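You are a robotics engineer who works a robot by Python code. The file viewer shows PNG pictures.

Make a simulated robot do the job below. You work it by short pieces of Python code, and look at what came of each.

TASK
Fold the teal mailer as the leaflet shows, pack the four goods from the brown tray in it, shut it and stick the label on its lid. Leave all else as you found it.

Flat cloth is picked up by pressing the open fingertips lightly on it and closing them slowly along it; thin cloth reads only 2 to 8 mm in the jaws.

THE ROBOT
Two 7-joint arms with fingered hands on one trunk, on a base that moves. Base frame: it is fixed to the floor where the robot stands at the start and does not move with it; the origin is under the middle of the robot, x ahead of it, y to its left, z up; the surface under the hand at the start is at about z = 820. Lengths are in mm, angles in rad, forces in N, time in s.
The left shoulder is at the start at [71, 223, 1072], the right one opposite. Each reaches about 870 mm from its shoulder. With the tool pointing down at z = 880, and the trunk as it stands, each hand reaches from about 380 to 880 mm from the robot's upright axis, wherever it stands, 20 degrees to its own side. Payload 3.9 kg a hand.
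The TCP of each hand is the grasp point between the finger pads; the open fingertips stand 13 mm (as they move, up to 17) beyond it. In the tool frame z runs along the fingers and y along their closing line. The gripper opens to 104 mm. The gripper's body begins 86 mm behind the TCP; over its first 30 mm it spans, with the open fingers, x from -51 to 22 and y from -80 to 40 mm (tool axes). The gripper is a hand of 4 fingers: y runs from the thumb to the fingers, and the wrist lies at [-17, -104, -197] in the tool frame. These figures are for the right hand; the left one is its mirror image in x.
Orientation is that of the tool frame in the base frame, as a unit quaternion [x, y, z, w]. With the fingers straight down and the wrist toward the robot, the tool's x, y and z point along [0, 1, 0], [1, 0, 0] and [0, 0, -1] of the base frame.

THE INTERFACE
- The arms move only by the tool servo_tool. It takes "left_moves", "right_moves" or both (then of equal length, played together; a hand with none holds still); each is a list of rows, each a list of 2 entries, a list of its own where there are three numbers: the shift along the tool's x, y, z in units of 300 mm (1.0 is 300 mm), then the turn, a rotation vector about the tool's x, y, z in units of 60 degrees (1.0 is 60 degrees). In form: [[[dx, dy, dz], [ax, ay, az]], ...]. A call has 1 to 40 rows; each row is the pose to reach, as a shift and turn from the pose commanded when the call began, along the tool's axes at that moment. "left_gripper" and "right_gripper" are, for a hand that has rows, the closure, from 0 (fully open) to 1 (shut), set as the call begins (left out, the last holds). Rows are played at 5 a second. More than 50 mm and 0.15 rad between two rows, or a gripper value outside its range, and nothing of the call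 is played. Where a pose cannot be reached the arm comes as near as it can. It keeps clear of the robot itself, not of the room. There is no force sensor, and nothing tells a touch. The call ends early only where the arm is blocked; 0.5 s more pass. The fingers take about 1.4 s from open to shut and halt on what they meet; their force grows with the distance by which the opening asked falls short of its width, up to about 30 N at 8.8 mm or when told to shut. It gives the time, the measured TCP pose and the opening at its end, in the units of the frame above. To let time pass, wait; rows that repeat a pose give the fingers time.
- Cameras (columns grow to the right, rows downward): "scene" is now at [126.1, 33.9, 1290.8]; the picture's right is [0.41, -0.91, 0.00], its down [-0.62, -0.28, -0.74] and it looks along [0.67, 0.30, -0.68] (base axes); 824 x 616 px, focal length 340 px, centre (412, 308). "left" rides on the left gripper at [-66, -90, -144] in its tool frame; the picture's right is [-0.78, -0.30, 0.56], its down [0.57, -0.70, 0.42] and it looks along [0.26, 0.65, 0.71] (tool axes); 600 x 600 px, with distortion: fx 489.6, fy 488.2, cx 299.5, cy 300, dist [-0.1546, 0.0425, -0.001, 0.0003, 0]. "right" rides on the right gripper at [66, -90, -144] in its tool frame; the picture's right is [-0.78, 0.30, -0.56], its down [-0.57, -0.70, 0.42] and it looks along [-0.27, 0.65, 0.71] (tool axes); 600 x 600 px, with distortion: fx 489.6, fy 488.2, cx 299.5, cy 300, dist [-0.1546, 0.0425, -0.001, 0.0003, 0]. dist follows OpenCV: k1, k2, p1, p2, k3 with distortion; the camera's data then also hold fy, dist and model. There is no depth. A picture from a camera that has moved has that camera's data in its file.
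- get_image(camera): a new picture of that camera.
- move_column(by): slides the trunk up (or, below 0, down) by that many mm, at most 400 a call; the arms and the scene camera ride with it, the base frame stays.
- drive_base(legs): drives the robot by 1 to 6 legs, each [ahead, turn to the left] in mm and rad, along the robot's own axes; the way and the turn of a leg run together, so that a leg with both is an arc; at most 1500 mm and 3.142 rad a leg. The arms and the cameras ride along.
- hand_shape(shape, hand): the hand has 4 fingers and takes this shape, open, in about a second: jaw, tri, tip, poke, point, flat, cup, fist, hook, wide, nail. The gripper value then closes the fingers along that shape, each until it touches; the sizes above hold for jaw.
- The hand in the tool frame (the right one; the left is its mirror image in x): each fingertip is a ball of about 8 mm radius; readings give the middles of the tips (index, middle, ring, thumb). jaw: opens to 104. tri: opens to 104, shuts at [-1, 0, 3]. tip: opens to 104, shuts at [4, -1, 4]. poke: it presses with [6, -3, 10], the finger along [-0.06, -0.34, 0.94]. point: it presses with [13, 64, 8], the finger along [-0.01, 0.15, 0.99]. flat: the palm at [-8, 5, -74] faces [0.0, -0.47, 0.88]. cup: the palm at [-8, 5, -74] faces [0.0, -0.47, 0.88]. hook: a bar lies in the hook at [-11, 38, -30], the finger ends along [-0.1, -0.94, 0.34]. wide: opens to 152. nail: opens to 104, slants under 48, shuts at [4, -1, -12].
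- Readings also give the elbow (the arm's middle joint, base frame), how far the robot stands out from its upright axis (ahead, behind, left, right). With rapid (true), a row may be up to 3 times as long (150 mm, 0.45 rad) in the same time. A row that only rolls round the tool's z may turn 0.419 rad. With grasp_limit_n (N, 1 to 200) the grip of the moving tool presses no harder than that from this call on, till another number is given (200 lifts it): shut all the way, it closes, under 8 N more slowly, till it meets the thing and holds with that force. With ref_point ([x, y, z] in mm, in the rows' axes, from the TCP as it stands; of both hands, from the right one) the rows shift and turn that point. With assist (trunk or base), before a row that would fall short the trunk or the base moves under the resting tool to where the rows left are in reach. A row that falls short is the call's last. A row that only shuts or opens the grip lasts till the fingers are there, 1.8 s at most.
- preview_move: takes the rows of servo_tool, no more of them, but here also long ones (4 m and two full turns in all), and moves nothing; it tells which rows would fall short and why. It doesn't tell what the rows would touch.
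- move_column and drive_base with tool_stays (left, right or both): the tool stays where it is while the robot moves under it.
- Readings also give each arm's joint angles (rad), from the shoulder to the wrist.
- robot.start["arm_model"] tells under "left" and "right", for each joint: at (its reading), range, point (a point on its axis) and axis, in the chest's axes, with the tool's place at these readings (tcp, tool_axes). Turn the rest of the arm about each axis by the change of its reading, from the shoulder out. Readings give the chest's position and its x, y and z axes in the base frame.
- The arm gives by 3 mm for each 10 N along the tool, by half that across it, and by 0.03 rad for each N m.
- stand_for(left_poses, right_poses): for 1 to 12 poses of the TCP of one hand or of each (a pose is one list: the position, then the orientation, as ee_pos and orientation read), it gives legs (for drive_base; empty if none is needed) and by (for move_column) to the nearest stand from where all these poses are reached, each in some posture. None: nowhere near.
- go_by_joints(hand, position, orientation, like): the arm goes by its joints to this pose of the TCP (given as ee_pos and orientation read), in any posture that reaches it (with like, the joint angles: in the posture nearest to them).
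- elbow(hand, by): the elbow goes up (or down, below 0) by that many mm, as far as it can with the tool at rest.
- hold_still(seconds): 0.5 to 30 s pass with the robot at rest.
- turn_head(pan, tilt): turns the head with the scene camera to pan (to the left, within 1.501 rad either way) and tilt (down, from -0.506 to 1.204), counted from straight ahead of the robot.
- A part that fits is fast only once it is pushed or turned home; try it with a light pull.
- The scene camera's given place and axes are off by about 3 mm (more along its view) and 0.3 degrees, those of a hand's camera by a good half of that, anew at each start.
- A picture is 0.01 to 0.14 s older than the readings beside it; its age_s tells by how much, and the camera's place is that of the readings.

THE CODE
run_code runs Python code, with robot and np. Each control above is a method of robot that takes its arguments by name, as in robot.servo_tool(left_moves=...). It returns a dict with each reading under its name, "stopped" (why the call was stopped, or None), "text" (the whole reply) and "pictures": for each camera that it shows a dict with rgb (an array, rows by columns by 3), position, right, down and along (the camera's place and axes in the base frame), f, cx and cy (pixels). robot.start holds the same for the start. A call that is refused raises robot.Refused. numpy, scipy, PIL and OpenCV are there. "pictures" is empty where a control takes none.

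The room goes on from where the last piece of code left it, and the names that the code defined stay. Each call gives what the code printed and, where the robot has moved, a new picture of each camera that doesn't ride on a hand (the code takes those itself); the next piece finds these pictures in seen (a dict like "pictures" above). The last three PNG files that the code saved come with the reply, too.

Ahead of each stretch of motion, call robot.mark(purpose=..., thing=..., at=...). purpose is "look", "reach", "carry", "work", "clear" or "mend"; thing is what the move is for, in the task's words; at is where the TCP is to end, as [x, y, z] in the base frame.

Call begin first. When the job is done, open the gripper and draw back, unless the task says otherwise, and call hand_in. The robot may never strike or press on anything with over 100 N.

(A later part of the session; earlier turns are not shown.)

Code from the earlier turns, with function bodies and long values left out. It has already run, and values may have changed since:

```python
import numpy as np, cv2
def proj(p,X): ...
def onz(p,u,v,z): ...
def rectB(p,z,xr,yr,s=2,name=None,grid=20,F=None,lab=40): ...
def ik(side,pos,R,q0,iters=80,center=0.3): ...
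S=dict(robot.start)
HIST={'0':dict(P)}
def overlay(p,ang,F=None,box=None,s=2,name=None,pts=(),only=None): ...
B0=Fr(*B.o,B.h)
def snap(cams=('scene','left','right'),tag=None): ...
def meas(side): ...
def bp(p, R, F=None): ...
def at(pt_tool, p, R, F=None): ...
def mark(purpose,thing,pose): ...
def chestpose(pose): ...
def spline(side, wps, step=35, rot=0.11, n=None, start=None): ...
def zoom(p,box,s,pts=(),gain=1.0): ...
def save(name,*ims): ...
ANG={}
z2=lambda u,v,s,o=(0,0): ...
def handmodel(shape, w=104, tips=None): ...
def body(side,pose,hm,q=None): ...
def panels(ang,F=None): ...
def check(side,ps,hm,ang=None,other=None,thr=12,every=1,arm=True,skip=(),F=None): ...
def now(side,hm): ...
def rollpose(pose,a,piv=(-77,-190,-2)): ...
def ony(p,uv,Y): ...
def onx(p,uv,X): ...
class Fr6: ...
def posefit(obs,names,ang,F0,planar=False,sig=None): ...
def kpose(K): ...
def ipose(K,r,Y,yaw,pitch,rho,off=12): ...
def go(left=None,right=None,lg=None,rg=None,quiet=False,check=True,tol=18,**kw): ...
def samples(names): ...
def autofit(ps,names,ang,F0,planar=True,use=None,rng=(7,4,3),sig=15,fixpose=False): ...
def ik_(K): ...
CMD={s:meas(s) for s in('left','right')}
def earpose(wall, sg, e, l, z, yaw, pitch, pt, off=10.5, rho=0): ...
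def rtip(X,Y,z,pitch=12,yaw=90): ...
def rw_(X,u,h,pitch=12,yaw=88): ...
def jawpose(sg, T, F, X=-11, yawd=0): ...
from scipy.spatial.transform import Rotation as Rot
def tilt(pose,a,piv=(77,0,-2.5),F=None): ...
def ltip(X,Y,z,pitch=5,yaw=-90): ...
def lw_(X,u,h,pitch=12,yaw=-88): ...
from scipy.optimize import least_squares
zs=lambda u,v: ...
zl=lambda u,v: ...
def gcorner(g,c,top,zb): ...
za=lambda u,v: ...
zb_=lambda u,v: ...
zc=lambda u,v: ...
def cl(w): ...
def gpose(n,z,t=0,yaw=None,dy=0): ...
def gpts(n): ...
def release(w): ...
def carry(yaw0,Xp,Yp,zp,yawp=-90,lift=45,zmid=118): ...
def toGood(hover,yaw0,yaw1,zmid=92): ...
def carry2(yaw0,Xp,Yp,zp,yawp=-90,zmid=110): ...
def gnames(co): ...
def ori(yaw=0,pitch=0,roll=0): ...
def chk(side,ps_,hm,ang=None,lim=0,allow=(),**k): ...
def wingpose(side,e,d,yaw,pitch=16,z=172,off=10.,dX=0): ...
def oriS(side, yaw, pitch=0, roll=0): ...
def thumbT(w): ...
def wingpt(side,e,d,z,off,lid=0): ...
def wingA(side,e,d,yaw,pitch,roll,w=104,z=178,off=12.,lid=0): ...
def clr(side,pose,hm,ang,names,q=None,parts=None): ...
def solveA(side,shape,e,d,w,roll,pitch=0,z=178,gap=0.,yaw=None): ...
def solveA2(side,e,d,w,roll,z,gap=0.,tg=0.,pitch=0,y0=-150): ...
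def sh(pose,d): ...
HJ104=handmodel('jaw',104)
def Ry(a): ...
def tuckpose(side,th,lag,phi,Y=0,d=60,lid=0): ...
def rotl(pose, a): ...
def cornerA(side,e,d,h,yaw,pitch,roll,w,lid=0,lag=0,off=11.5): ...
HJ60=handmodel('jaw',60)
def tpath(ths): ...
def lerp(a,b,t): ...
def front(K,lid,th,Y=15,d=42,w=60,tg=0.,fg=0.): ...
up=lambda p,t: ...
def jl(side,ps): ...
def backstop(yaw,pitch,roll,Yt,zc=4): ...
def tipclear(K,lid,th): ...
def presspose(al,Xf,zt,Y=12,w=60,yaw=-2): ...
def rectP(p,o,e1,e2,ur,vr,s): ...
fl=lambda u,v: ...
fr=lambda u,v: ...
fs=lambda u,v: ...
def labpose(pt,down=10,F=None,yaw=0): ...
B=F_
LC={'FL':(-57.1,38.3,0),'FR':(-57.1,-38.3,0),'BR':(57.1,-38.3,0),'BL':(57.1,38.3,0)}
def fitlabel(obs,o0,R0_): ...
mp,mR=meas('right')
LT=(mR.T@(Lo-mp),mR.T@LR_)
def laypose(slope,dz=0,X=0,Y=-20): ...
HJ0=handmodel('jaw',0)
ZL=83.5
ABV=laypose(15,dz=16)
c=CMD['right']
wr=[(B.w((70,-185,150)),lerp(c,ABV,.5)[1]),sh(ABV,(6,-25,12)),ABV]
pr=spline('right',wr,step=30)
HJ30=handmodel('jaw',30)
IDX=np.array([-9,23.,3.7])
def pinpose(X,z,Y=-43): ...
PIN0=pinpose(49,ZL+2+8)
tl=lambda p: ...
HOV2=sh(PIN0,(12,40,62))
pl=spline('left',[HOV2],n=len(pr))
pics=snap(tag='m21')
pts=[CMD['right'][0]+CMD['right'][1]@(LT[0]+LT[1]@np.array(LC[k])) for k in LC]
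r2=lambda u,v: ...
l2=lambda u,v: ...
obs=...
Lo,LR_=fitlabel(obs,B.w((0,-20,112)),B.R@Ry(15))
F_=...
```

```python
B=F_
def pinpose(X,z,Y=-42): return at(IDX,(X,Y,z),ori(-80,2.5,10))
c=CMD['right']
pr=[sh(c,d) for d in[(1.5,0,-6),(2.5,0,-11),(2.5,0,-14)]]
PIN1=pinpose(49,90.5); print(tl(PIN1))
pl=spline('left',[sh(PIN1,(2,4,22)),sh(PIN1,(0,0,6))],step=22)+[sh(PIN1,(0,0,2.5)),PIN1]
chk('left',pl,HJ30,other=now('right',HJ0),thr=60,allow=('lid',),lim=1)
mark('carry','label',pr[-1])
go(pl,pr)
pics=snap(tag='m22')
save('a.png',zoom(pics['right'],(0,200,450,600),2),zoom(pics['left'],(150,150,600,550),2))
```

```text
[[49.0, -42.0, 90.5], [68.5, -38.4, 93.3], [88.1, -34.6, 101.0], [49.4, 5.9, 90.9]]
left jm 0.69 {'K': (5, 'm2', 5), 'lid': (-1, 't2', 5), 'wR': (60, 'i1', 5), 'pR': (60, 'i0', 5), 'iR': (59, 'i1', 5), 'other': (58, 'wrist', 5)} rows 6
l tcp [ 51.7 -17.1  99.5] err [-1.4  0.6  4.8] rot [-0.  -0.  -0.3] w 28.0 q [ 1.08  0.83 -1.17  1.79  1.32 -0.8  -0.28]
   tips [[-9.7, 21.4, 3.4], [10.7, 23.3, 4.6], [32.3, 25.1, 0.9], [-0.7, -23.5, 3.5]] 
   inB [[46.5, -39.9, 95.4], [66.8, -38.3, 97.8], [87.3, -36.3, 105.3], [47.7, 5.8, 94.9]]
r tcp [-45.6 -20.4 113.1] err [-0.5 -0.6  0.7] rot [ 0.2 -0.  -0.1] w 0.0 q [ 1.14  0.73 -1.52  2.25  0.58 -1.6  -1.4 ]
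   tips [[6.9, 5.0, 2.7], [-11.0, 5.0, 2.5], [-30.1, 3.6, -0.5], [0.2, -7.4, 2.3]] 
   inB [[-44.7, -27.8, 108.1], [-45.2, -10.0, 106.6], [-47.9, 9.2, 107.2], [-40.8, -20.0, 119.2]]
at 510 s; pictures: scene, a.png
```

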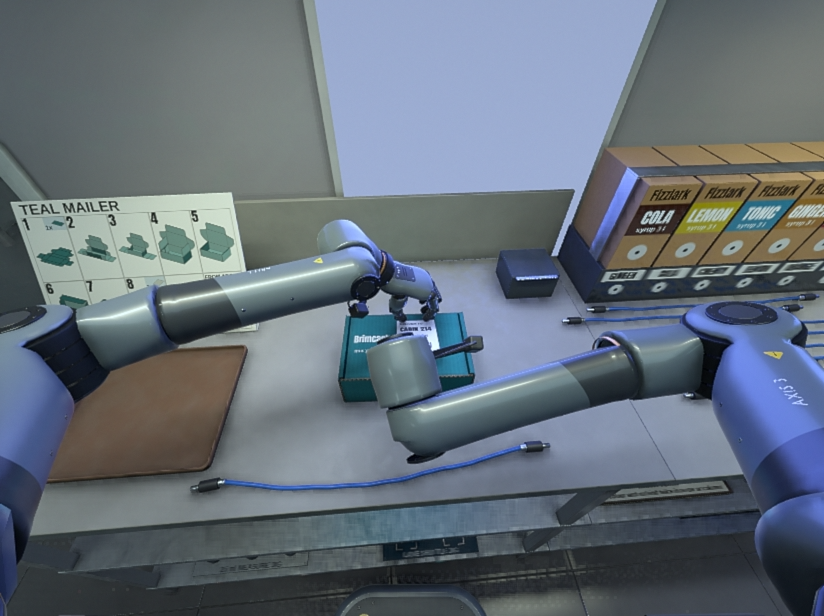

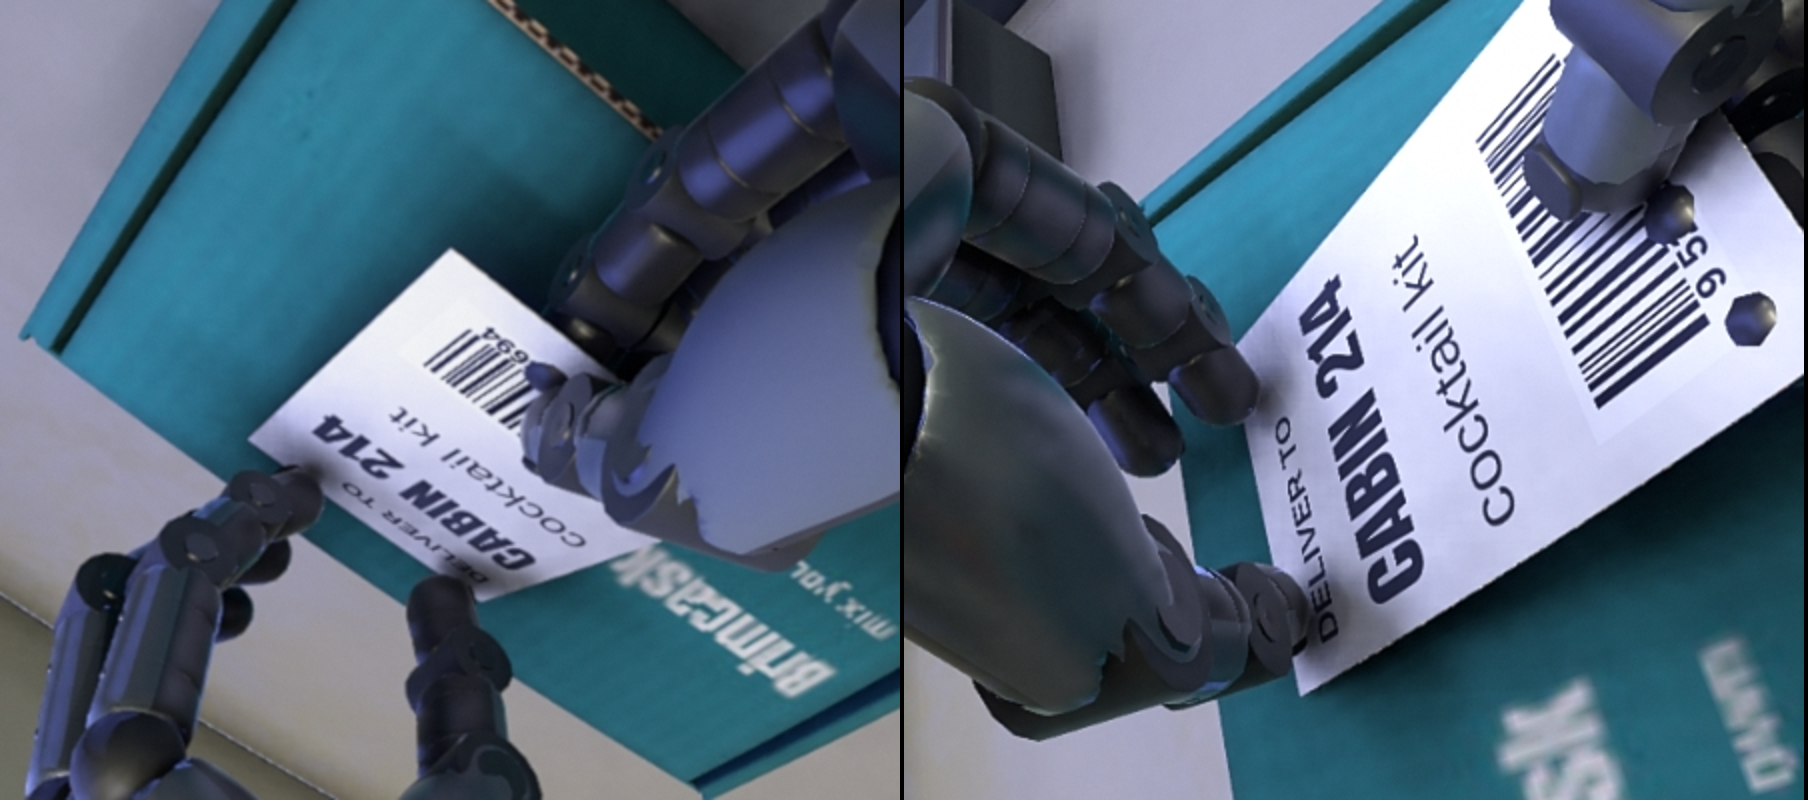

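```python
cL=CMD['left']
mark('work','label',sh(cL,(0,0,-4.5)))
go(left=[sh(cL,(0,0,-2.5)),sh(cL,(0,0,-4.5))])
c=CMD['right']
out=[sh(c,d) for d in[(-5,0,3),(-13,0,3),(-24,0,3),(-38,0,5)]]
mark('clear','label',out[-1])
go(right=[sh(c,(0,0,3))]*3,rg=cl(13),grasp_limit_n=200)
print(S['right_grip_width'])
assert S['right_grip_width']>6
go(right=out)
pics=snap(tag='m23')
save('a.png',zoom(pics['right'],(0,200,450,600),2),zoom(pics['left'],(150,150,600,550),2))
```

```text
l tcp [ 52.  -18.7  97.9] err [-1.1 -1.   7.7] rot [-0.2 -0.4 -0.2] w 29.0 q [ 1.08  0.83 -1.17  1.79  1.31 -0.79 -0.28]
   tips [[-9.7, 21.4, 3.4], [10.7, 23.3, 4.6], [32.3, 25.1, 0.9], [1.1, -23.5, 3.2]] 
   inB [[46.9, -41.5, 93.8], [67.1, -39.8, 96.4], [87.7, -37.8, 104.0], [49.7, 4.6, 93.8]]
r tcp [-44.5 -20.4 118.1] err [ 0.6 -0.6  2.7] rot [ 0.4 -0.2 -0. ] w 12.0 q [ 1.15  0.73 -1.52  2.26  0.58 -1.6  -1.4 ]
   tips [[7.9, 15.0, 4.4], [-11.0, 10.5, 2.5], [-30.8, 13.1, -0.3], [0.1, -14.0, 3.2]] 
   inB [[-45.4, -29.6, 103.2], [-46.0, -10.4, 106.5], [-49.9, 9.1, 103.3], [-36.6, -19.3, 130.0]]
12.0
r tcp [-83.5 -22.4 118.8] err [-0.5 -2.6  1.4] rot [ 0.3 -0.3  0. ] w 13.4 q [ 1.13  0.72 -1.55  2.35  0.55 -1.68 -1.33]
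   tips [[7.8, 14.0, 3.9], [-11.8, 15.1, 4.2], [-30.3, 13.9, -0.2], [0.5, -15.3, 3.1]] 
   inB [[-84.6, -31.4, 105.0], [-85.1, -12.0, 102.2], [-89.2, 6.6, 103.2], [-75.3, -21.5, 132.0]]
at 514 s; pictures: scene, a.png
```

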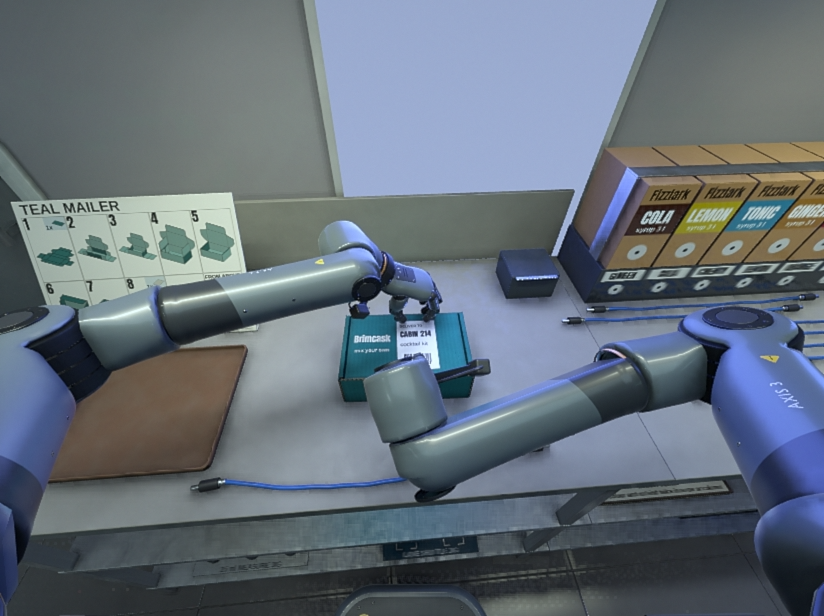

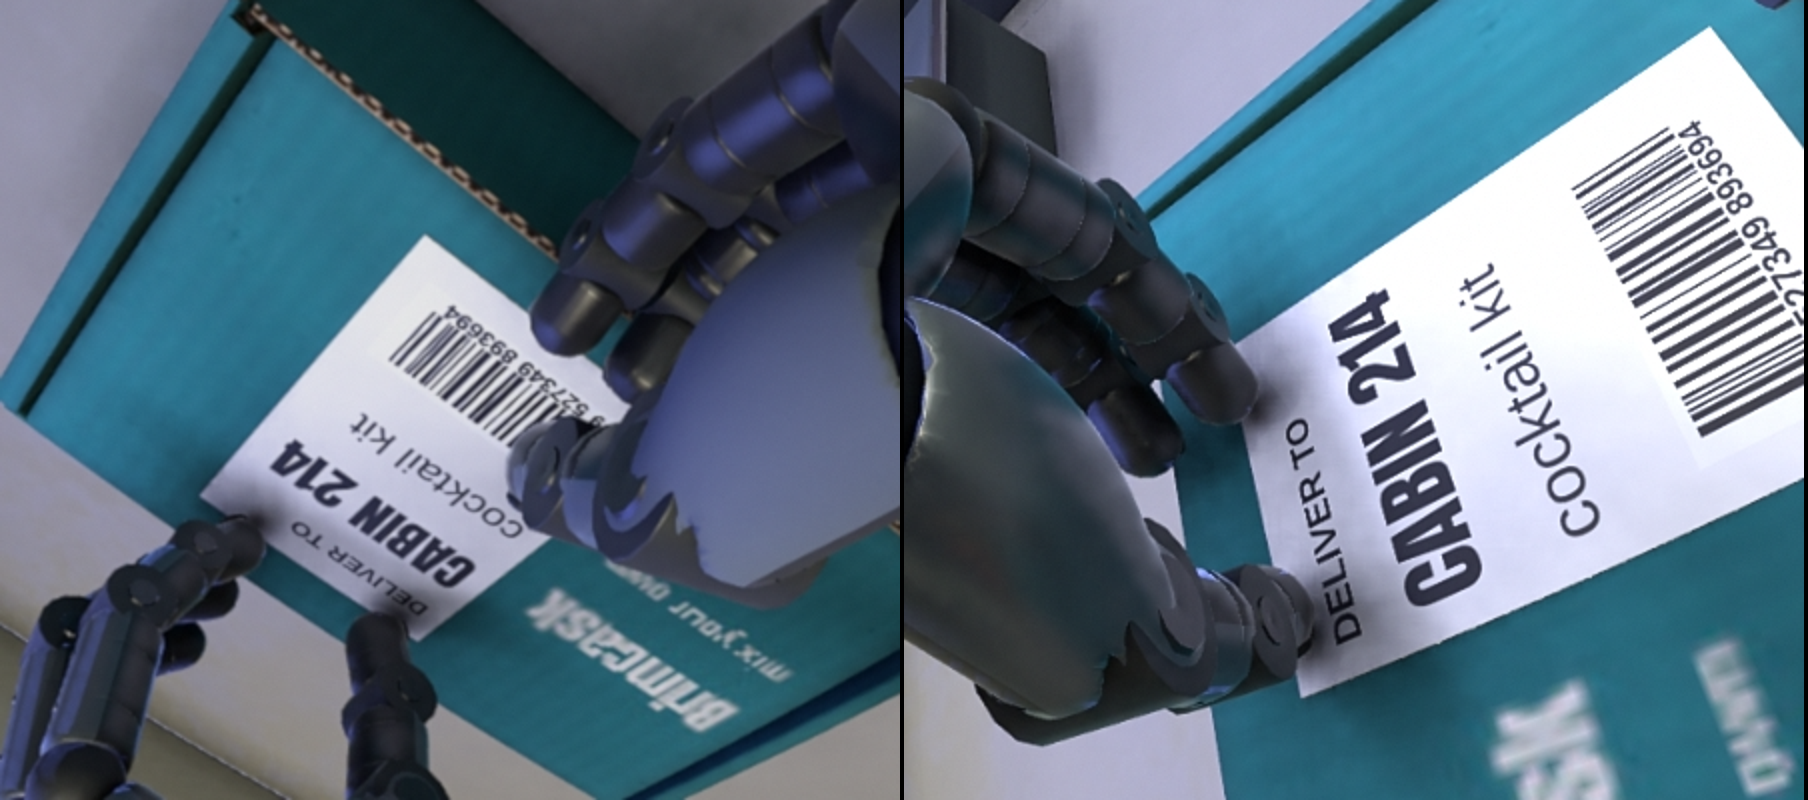

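```python
c=CMD['right']
REST_R=(B.w((-45,-270,185)),B.R@ori(150,-55,0))
pr=spline('right',[sh(c,(-6,-25,22)),(B.w((-70,-150,170)),lerp(c,REST_R,.5)[1]),REST_R],step=32)
jl('right',pr)
P_=lambda X,z: at(IDX,(X,-42,z),ori(-80,2.5,4))
cL=CMD['left']
hop1=[sh(cL,(0,0,8)),sh(cL,(-3,0,17)),P_(25,104),P_(3,101),P_(0,93),P_(0,88),P_(0,84),P_(0,84),P_(0,84)]
hop2=[P_(0,92),P_(-3,101),P_(-22,103),P_(-40,99),P_(-42,91),P_(-42,86),P_(-42,82),P_(-42,82),P_(-42,82)]
pl=hop1+hop2
chk('right',pr,HJ60,other=lambda k: body('left',pl[min(k,len(pl)-1)],HJ30),thr=60,lim=-100); 
chk('right',pr,handmodel('jaw',13),thr=60,lim=3); jl('left',pl)
for k in range(5): print(k,clr('right',pr[k],handmodel('jaw',min(104,13+16*(k+1))),ANG,['lid','F']))
```

```text
[(4, 0.07, 0), (4, 0.02, 0), (4, 0.0, 13), (4, 0.0, 24), (4, 0.0, 24), (4, 0.0, 15), (4, 0.01, 0), (4, 0.04, 0), (4, 0.08, 0)] [ 1.21  1.52 -1.27  2.43  1.26 -1.4  -1.42]
right jm -20.65 {'F': (16, 'm2', 0), 'lid': (19, 'm2', 0), 'tuck': (19, 'm2', 0), 'eFR': (41, 'i2', 2), 'wR': (43, 'i2', 2), 'sR': (38, 'i2', 2), 'pR': (36, 'i2', 2), 'iR': (37, 'i2', 2)} rows 9
right jm -20.65 {'F': (30, 'm2', 0), 'lid': (32, 'm2', 0), 'tuck': (33, 'm2', 0), 'eFR': (58, 'i2', 2), 'wR': (58, 'i2', 2), 'sR': (55, 'i2', 2), 'pR': (53, 'i2', 2), 'iR': (53, 'i2', 2)} rows 9
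[(4, 0.73, 0), (4, 0.71, 0), (4, 0.7, 0), (4, 0.61, 0), (4, 0.61, 0), (4, 0.61, 0), (4, 0.62, 0), (4, 0.62, 0), (4, 0.62, 0), (4, 0.61, 0), (4, 0.59, 0), (4, 0.51, 0), (4, 0.45, 0), (4, 0.45, 0), (4, 0.46, 0), (4, 0.46, 0), (4, 0.46, 0), (4, 0.46, 0)] [ 0.84  0.86 -1.03  2.05  1.17 -0.94 -0.14]
0 {'lid': (26.3, 'm2'), 'F': (24.4, 'm2')}
1 {'lid': (31.9, 'm2'), 'F': (30.0, 'm2')}
2 {'lid': (33.9, 'm2'), 'F': (32.2, 'm2')}
3 {'lid': (33.9, 'm2'), 'F': (32.4, 'm2')}
4 {'lid': (34.1, 'r2'), 'F': (32.3, 'r2')}
at 514 s; pictures: none, as the robot has not moved
```

```python
c=CMD['right']
REST_R=(B.w((45,-275,170)),B.R@ori(172,-72,0))
pr=spline('right',[sh(c,(6,-22,20)),(B.w((-30,-140,158)),lerp(c,REST_R,.5)[1]),REST_R],step=32)
jl('right',pr)
pl=[cL]+hop1+hop2
hk=lambda k: body('left',pl[min(k,len(pl)-1)],HJ30)
chk('right',pr,HJ60,other=hk,thr=60,lim=5); chk('right',pr[3:],HJ104,thr=60,lim=5)
mark('work','label',P_(-42,82))
go(pl[:10],pr[:10] if len(pr)>=10 else pr,rg=0)
assert len(pr)<=10
go(left=pl[10:])
pics=snap(tag='m24')
save('a.png',zoom(pics['scene'],(325,270,485,415),6))
save('b.png',pics['left']['rgb'],pics['right']['rgb'])
```

```text
[(4, 0.1, 0), (4, 0.06, 0), (4, 0.04, 0), (4, 0.03, 0), (4, 0.04, 0), (4, 0.06, 0), (4, 0.09, 0), (4, 0.13, 0), (4, 0.18, 0), (4, 0.23, 0)] [ 0.97  1.48 -1.24  2.29  0.77 -1.09 -1.74]
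right jm 0.04 {'F': (10, 'm2', 0), 'lid': (12, 'm2', 0), 'tuck': (12, 'm2', 0), 'eFR': (32, 'i2', 2), 'wR': (28, 'i2', 2), 'sR': (27, 'i2', 3), 'pR': (24, 'i2', 2), 'iR': (25, 'i2', 2), 'other': (53, 'r2', 4)} rows 10
right jm 0.04 {'F': (14, 'r2', 0), 'lid': (6, 'r2', 0), 'tuck': (13, 'r2', 0), 'eFR': (12, 'm2', 0), 'eKR': (49, 'r2', 2), 'wR': (8, 'm2', 0), 'sR': (9, 'i2', 0), 'pR': (4, 'm2', 0), 'iR': (5, 'm2', 0)} rows 7
Traceback (most recent call last):
  File "code214", line 7, in <module>
    chk('right',pr,HJ60,other=hk,thr=60,lim=5); chk('right',pr[3:],HJ104,thr=60,lim=5)
                                                ~~~^^^^^^^^^^^^^^^^^^^^^^^^^^^^^^^^^^^
  File "code148", line 12, in chk
    if bad: raise RuntimeError('clearance '+str(bad))
            ^^^^^^^^^^^^^^^^^^^^^^^^^^^^^^^^^^^^^^^^^
RuntimeError: clearance {'pR': (4, 'm2', 0)}
at 514 s; pictures: none, as the robot has not moved
```

```python
REST_R=(B.w((70,-275,185)),B.R@ori(174,-74,0))
pr=spline('right',[sh(c,(10,-22,26)),(B.w((-8,-140,176)),lerp(c,REST_R,.5)[1]),REST_R],n=10)
jl('right',pr); print(len(pr))
chk('right',pr,HJ60,other=hk,thr=60,lim=5); chk('right',pr[3:],HJ104,other=lambda k:hk(k+3),thr=60,lim=8)
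assert len(pr)<=10
mark('work','label',P_(-42,82))
go(pl[:10],pr,rg=0)
go(left=pl[10:])
pics=snap(tag='m24')
save('a.png',zoom(pics['scene'],(325,270,485,415),6))
save('b.png',pics['left']['rgb'],pics['right']['rgb'])
```

```text
[(4, 0.1, 0), (4, 0.07, 0), (4, 0.05, 0), (4, 0.06, 0), (4, 0.08, 0), (4, 0.11, 0), (4, 0.15, 0), (4, 0.19, 0), (4, 0.24, 0), (4, 0.29, 0)] [ 1.03  1.46 -1.26  2.22  0.79 -1.05 -1.8 ]
10
right jm 0.06 {'F': (11, 'm2', 0), 'lid': (13, 'm2', 0), 'tuck': (14, 'm2', 0), 'eFR': (45, 'i2', 2), 'wR': (41, 'i2', 2), 'sR': (42, 'i2', 2), 'pR': (37, 'i2', 2), 'iR': (38, 'i2', 2), 'other': (37, 'r2', 4)} rows 10
right jm 0.06 {'F': (33, 'r1', 0), 'lid': (22, 'r2', 0), 'tuck': (34, 'r1', 0), 'eFR': (28, 'i2', 0), 'eKR': (50, 'r2', 2), 'wR': (24, 'm2', 0), 'sR': (22, 'i2', 0), 'pR': (21, 'i2', 0), 'iR': (22, 'm2', 0), 'other': (43, 'r2', 1)} rows 7
l tcp [  3.  -18.1  94.5] err [-1.6 -0.5  7.1] rot [ 0.2 -0.1 -0.1] w 30.7 q [ 1.03  0.88 -1.16  1.92  1.34 -0.83 -0.2 ]
   tips [[-9.0, 22.6, 4.4], [10.7, 23.3, 4.6], [32.3, 25.1, 0.9], [-0.6, -24.8, 2.6]] 
   inB [[-1.6, -42.1, 90.3], [17.8, -39.3, 91.6], [39.1, -37.2, 96.9], [-1.7, 6.1, 90.8]]
r tcp [  70.9 -276.3  185. ] err [ 0.9 -1.3 -0. ] rot [ 0.4 -0.   0.1] w 94.8 q [ 1.03  1.46 -1.27  2.22  0.79 -1.04 -1.8 ]
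   tips [[12.6, 58.9, 3.4], [-11.1, 60.5, 3.8], [-35.2, 59.0, 0.1], [-0.1, -60.0, 0.9]] 
   inB [[56.7, -287.1, 127.3], [59.1, -263.6, 125.8], [58.5, -239.3, 128.4], [88.2, -278.3, 242.4]]
l tcp [-40.5 -18.4  93.7] err [-3.1 -0.7  8.3] rot [ 0.1 -0.4  0. ] w 30.8 q [ 1.    0.95 -1.19  2.08  1.23 -0.81 -0.06]
   tips [[-9.0, 22.6, 4.4], [10.7, 23.3, 4.6], [32.3, 25.1, 0.9], [-0.6, -24.8, 2.6]] 
   inB [[-45.0, -42.4, 89.5], [-25.6, -39.6, 90.9], [-4.4, -37.4, 96.3], [-45.2, 5.8, 90.0]]
at 520 s; pictures: scene, a.png, b.png
```

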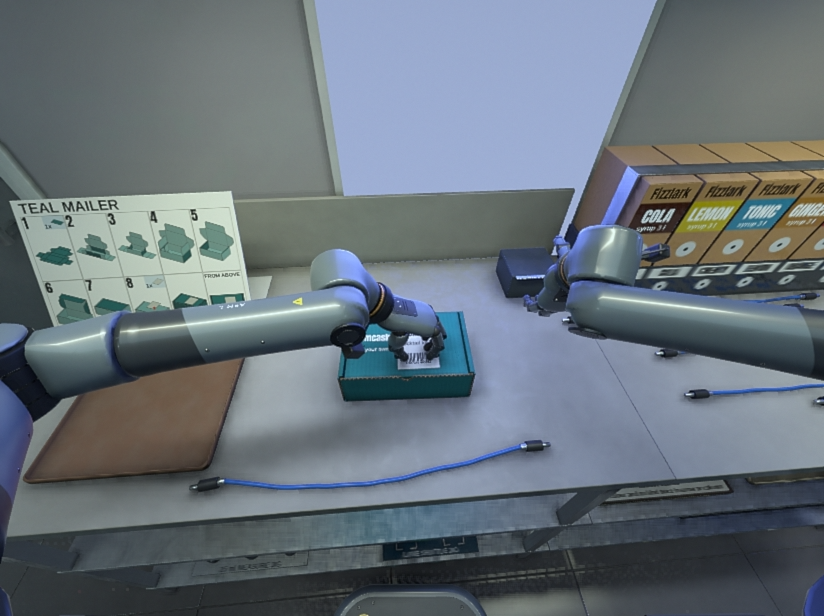

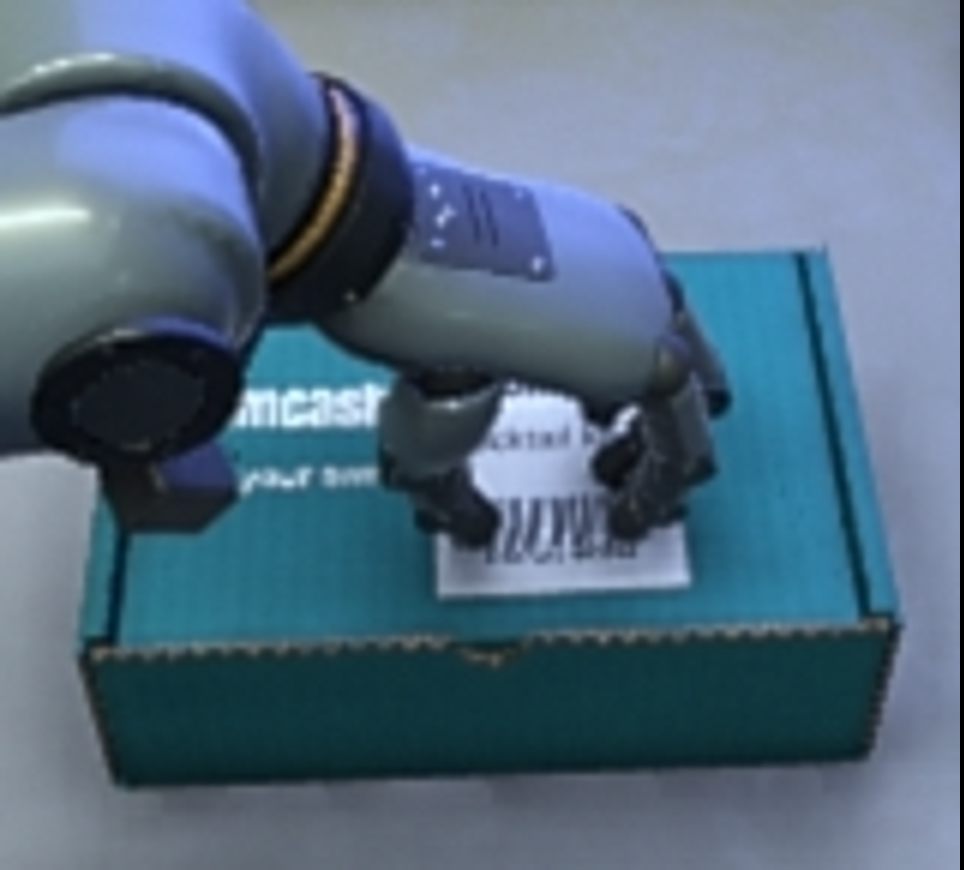

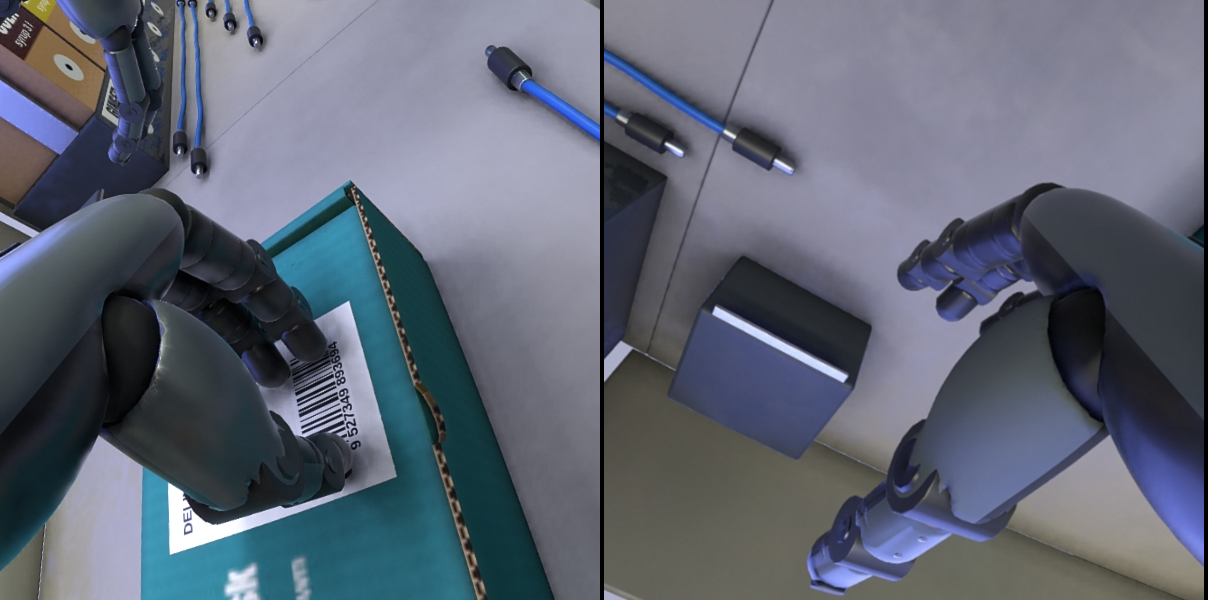

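```python
pl=[P_(-41,84),P_(-36,84.3),P_(-31,84.5),P_(-27,85)]
mark('work','label',pl[-1])
go(left=pl)
pm=snap(('left',),tag='m25')
REST_L=bp((-25,175,200),ori(-72,0,0))
pl=spline('left',[P_(-27,104),sh(P_(-27,104),(0,30,45)),REST_L],step=30)
chk('left',pl[1:],HJ104,other=now('right',HJ104),thr=60,lim=3); jl('left',pl)
mark('clear','mailer',REST_L)
go(left=pl[:2])
go(left=pl[2:],lg=0)
pics=snap(tag='m26')
save('a.png',zoom(pics['scene'],(325,290,485,415),7))
save('b.png',HIST['m24']['left']['rgb'],pm['left']['rgb'],pics['left']['rgb'])
```

```text
l tcp [-25.  -19.1  94. ] err [-2.5 -1.4  5.6] rot [0.  0.1 0. ] w 31.0 q [ 1.02  0.93 -1.18  2.03  1.28 -0.82 -0.11]
   tips [[-9.0, 22.6, 4.4], [10.7, 23.3, 4.6], [32.3, 25.1, 0.9], [-0.2, -23.1, 1.4]] 
   inB [[-29.6, -43.1, 89.9], [-10.1, -40.3, 91.1], [11.2, -38.1, 96.4], [-29.1, 3.5, 91.6]]
left jm 0.35 {'F': (56, 't2', 0), 'lid': (38, 't2', 0), 'tuck': (56, 't2', 0), 'wR': (59, 'i2', 0), 'pR': (57, 'i2', 0), 'iR': (58, 'i2', 0)} rows 8
[(4, 0.48, 0), (4, 0.45, 0), (4, 0.41, 0), (4, 0.39, 0), (4, 0.37, 0), (4, 0.35, 0), (4, 0.35, 0), (4, 0.36, 0), (4, 0.37, 0)] [ 0.76  1.43 -0.63  2.14  1.83 -1.06 -0.4 ]
l tcp [-24.   -6.5 137.4] err [-1.6 -0.3  3.1] rot [-0.2 -0.1 -0.1] w 30.4 q [ 1.06  1.   -1.11  2.08  1.38 -0.87 -0.12]
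   tips [[-9.0, 22.6, 4.4], [10.7, 23.3, 4.6], [32.3, 25.1, 0.9], [0.5, -23.8, 3.2]] 
   inB [[-28.7, -30.5, 133.4], [-9.2, -27.7, 134.6], [12.1, -25.6, 139.9], [-27.4, 16.9, 133.1]]
l tcp [-25.2 176.3 202.7] err [-0.2  1.3  2.7] rot [-0.3 -0.2 -0.4] w 102.8 q [ 0.96  1.53 -0.86  2.15  1.94 -0.96 -0.45]
   tips [[-12.4, 55.2, 3.6], [11.5, 58.0, 4.2], [35.1, 59.8, 0.2], [-0.4, -59.9, 0.9]] 
   inB [[-20.4, 119.9, 199.4], [3.3, 124.5, 198.8], [26.3, 129.9, 202.9], [-43.7, 233.3, 201.4]]
at 527 s; pictures: scene, a.png, b.png
```

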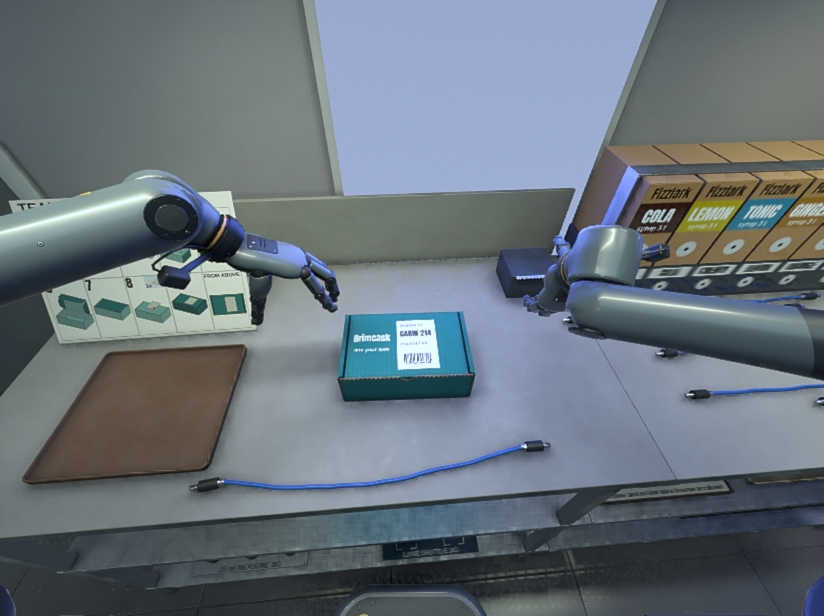

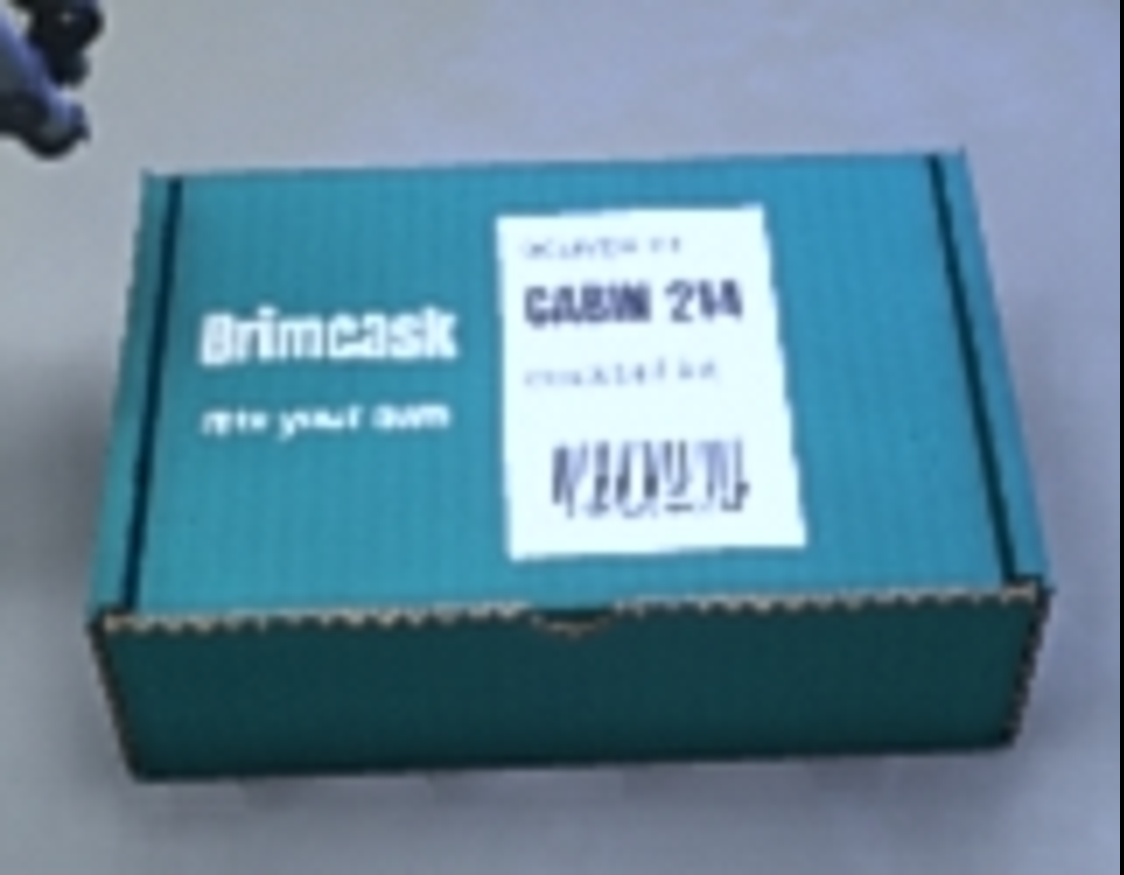

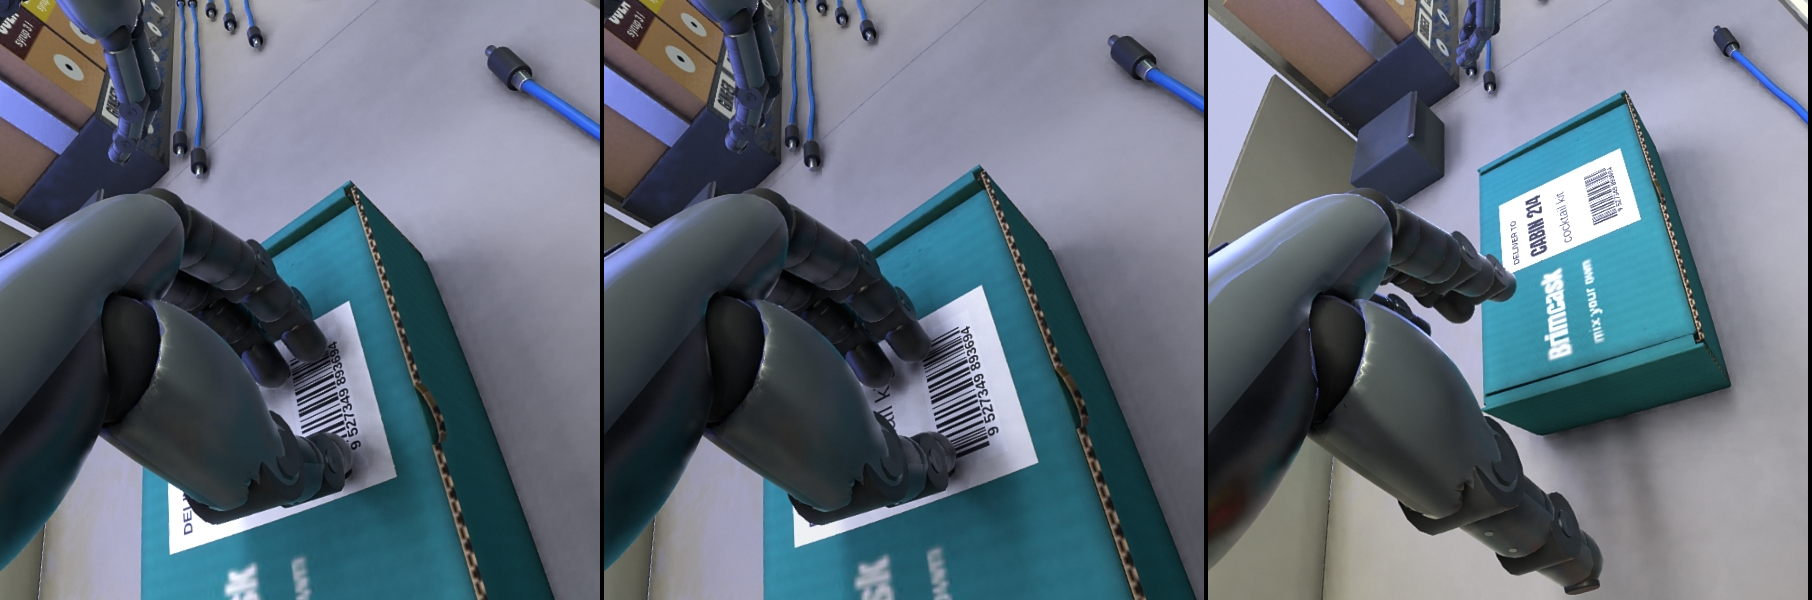

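```python
F_,a2=autofit([pics['left'],pics['scene']],['K'],dict(ANG),B,planar=True,use=['base','F','sL','sR','K'],rng=(3,2,1.5),sig=1)
zt=B0.o[2]+82
for nm,p,cs in[('m24',HIST['m24']['left'],[(350,302),(396,477),(170,554)]),('m25',HIST['m25']['left'],[(981-604,286),(1038-604,463),(795-604,548)]),('m26',pics['left'],[(1621-1208,149),(1641-1208,219),(1499-1208,203)])]:
    print(nm,[np.round(F_.l(onz(p,u,v,zt))[:2],1).tolist() for u,v in cs])
print([np.round(F_.l(onz(pics['scene'],*z2(u,v,7,(325,290)),zt))[:2],1).tolist() for u,v in[(497,217),(762,206),(806,546),(511,559)]])
im0=rectB(HIST['1']['scene'],5,(-260,380),(-720,760),1,F=B0); im1=rectB(pics['scene'],5,(-260,380),(-720,760),1,F=B0)
save('a.png',np.vstack([im0,im1]))
save('b.png',zoom(pics['left'],(250,70,550,450),3,gain=1.4))
```

```text
pose [-0.1  1.5  0. ] {'K': (92.1, 33)} n [177, 4] med 0.19
m24 [[-62.5, -55.2], [-63.0, 17.2], [50.7, 17.3]]
m25 [[-61.4, -57.2], [-62.5, 16.1], [51.4, 16.1]]
m26 [[-61.5, -55.2], [-62.0, 18.4], [53.3, -62.7]]
[[52.8, 19.9], [54.3, -57.6], [-64.3, -59.1], [-65.4, 17.0]]
at 527 s; pictures: a.png, b.png
```

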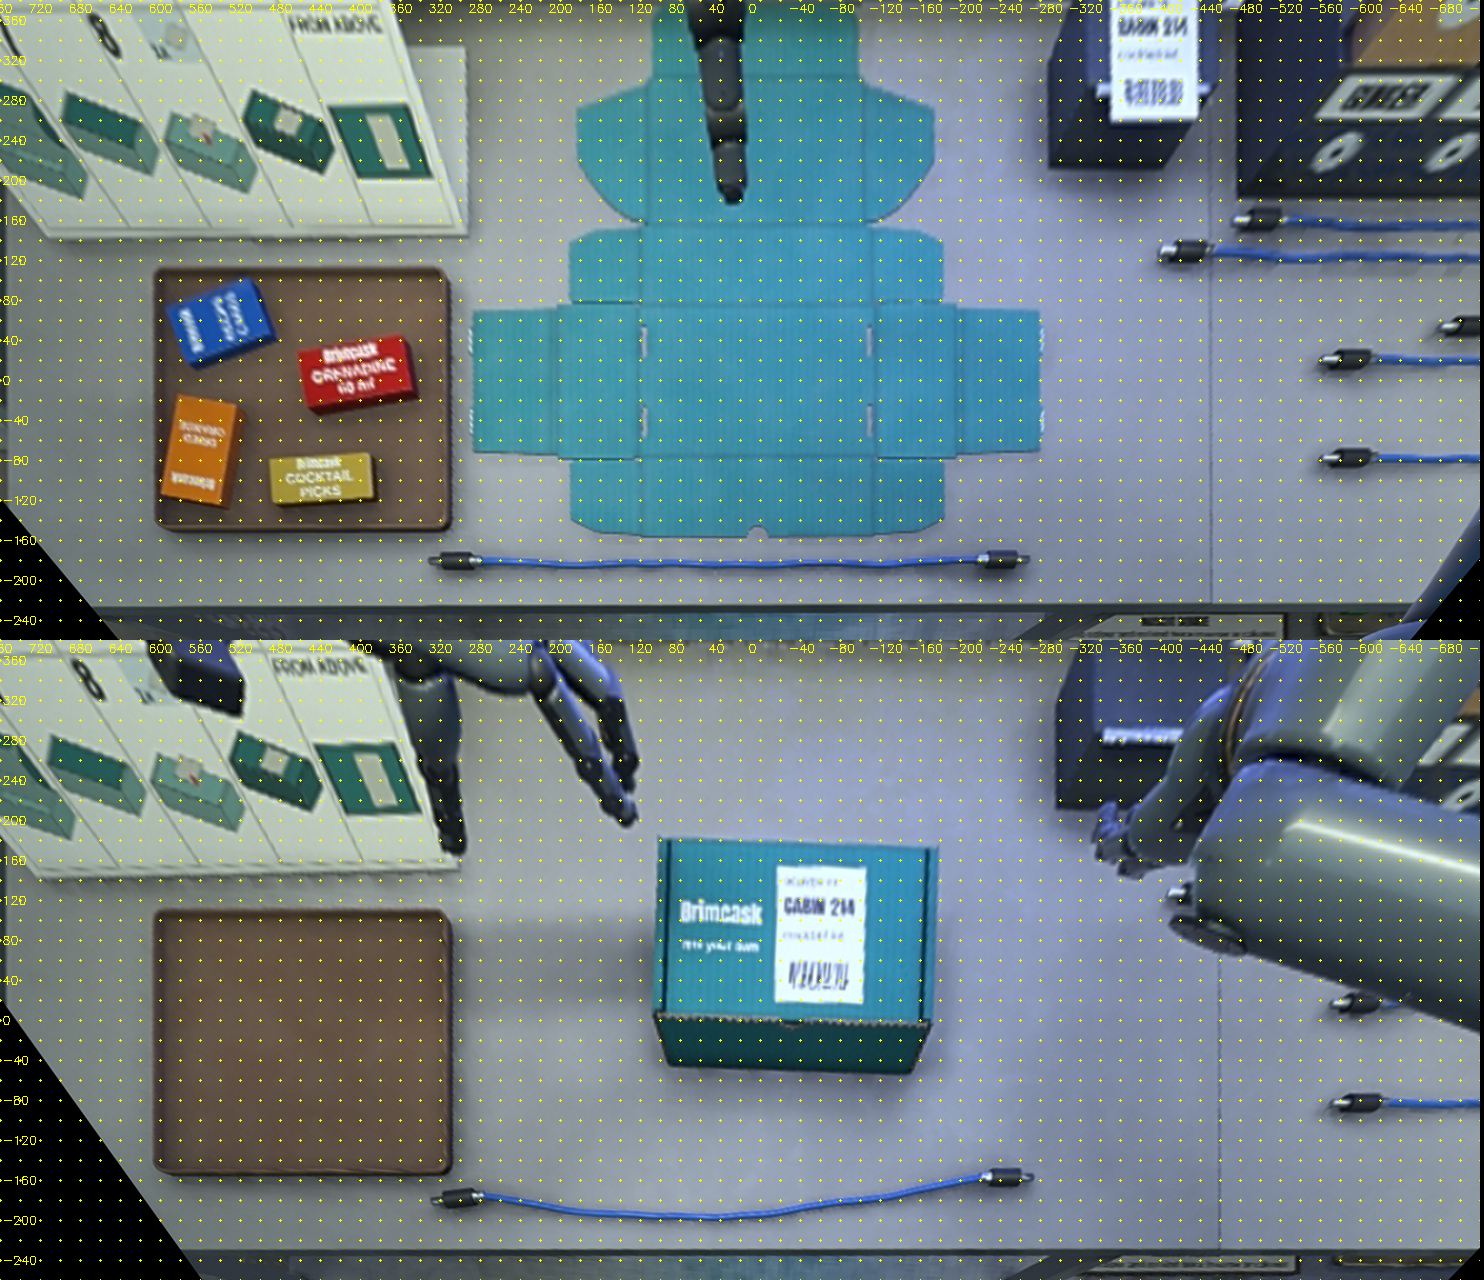

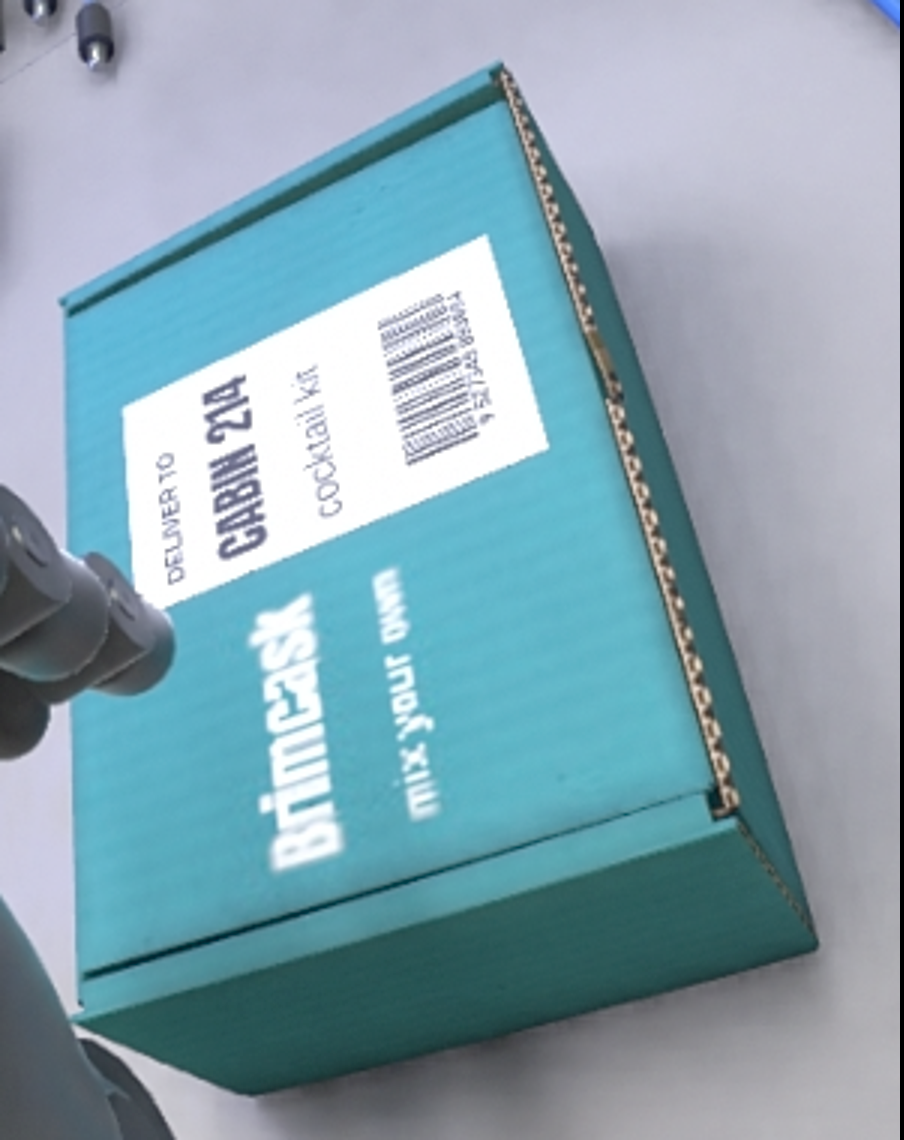

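Request:
hand_in()

```text
Handed in.
```

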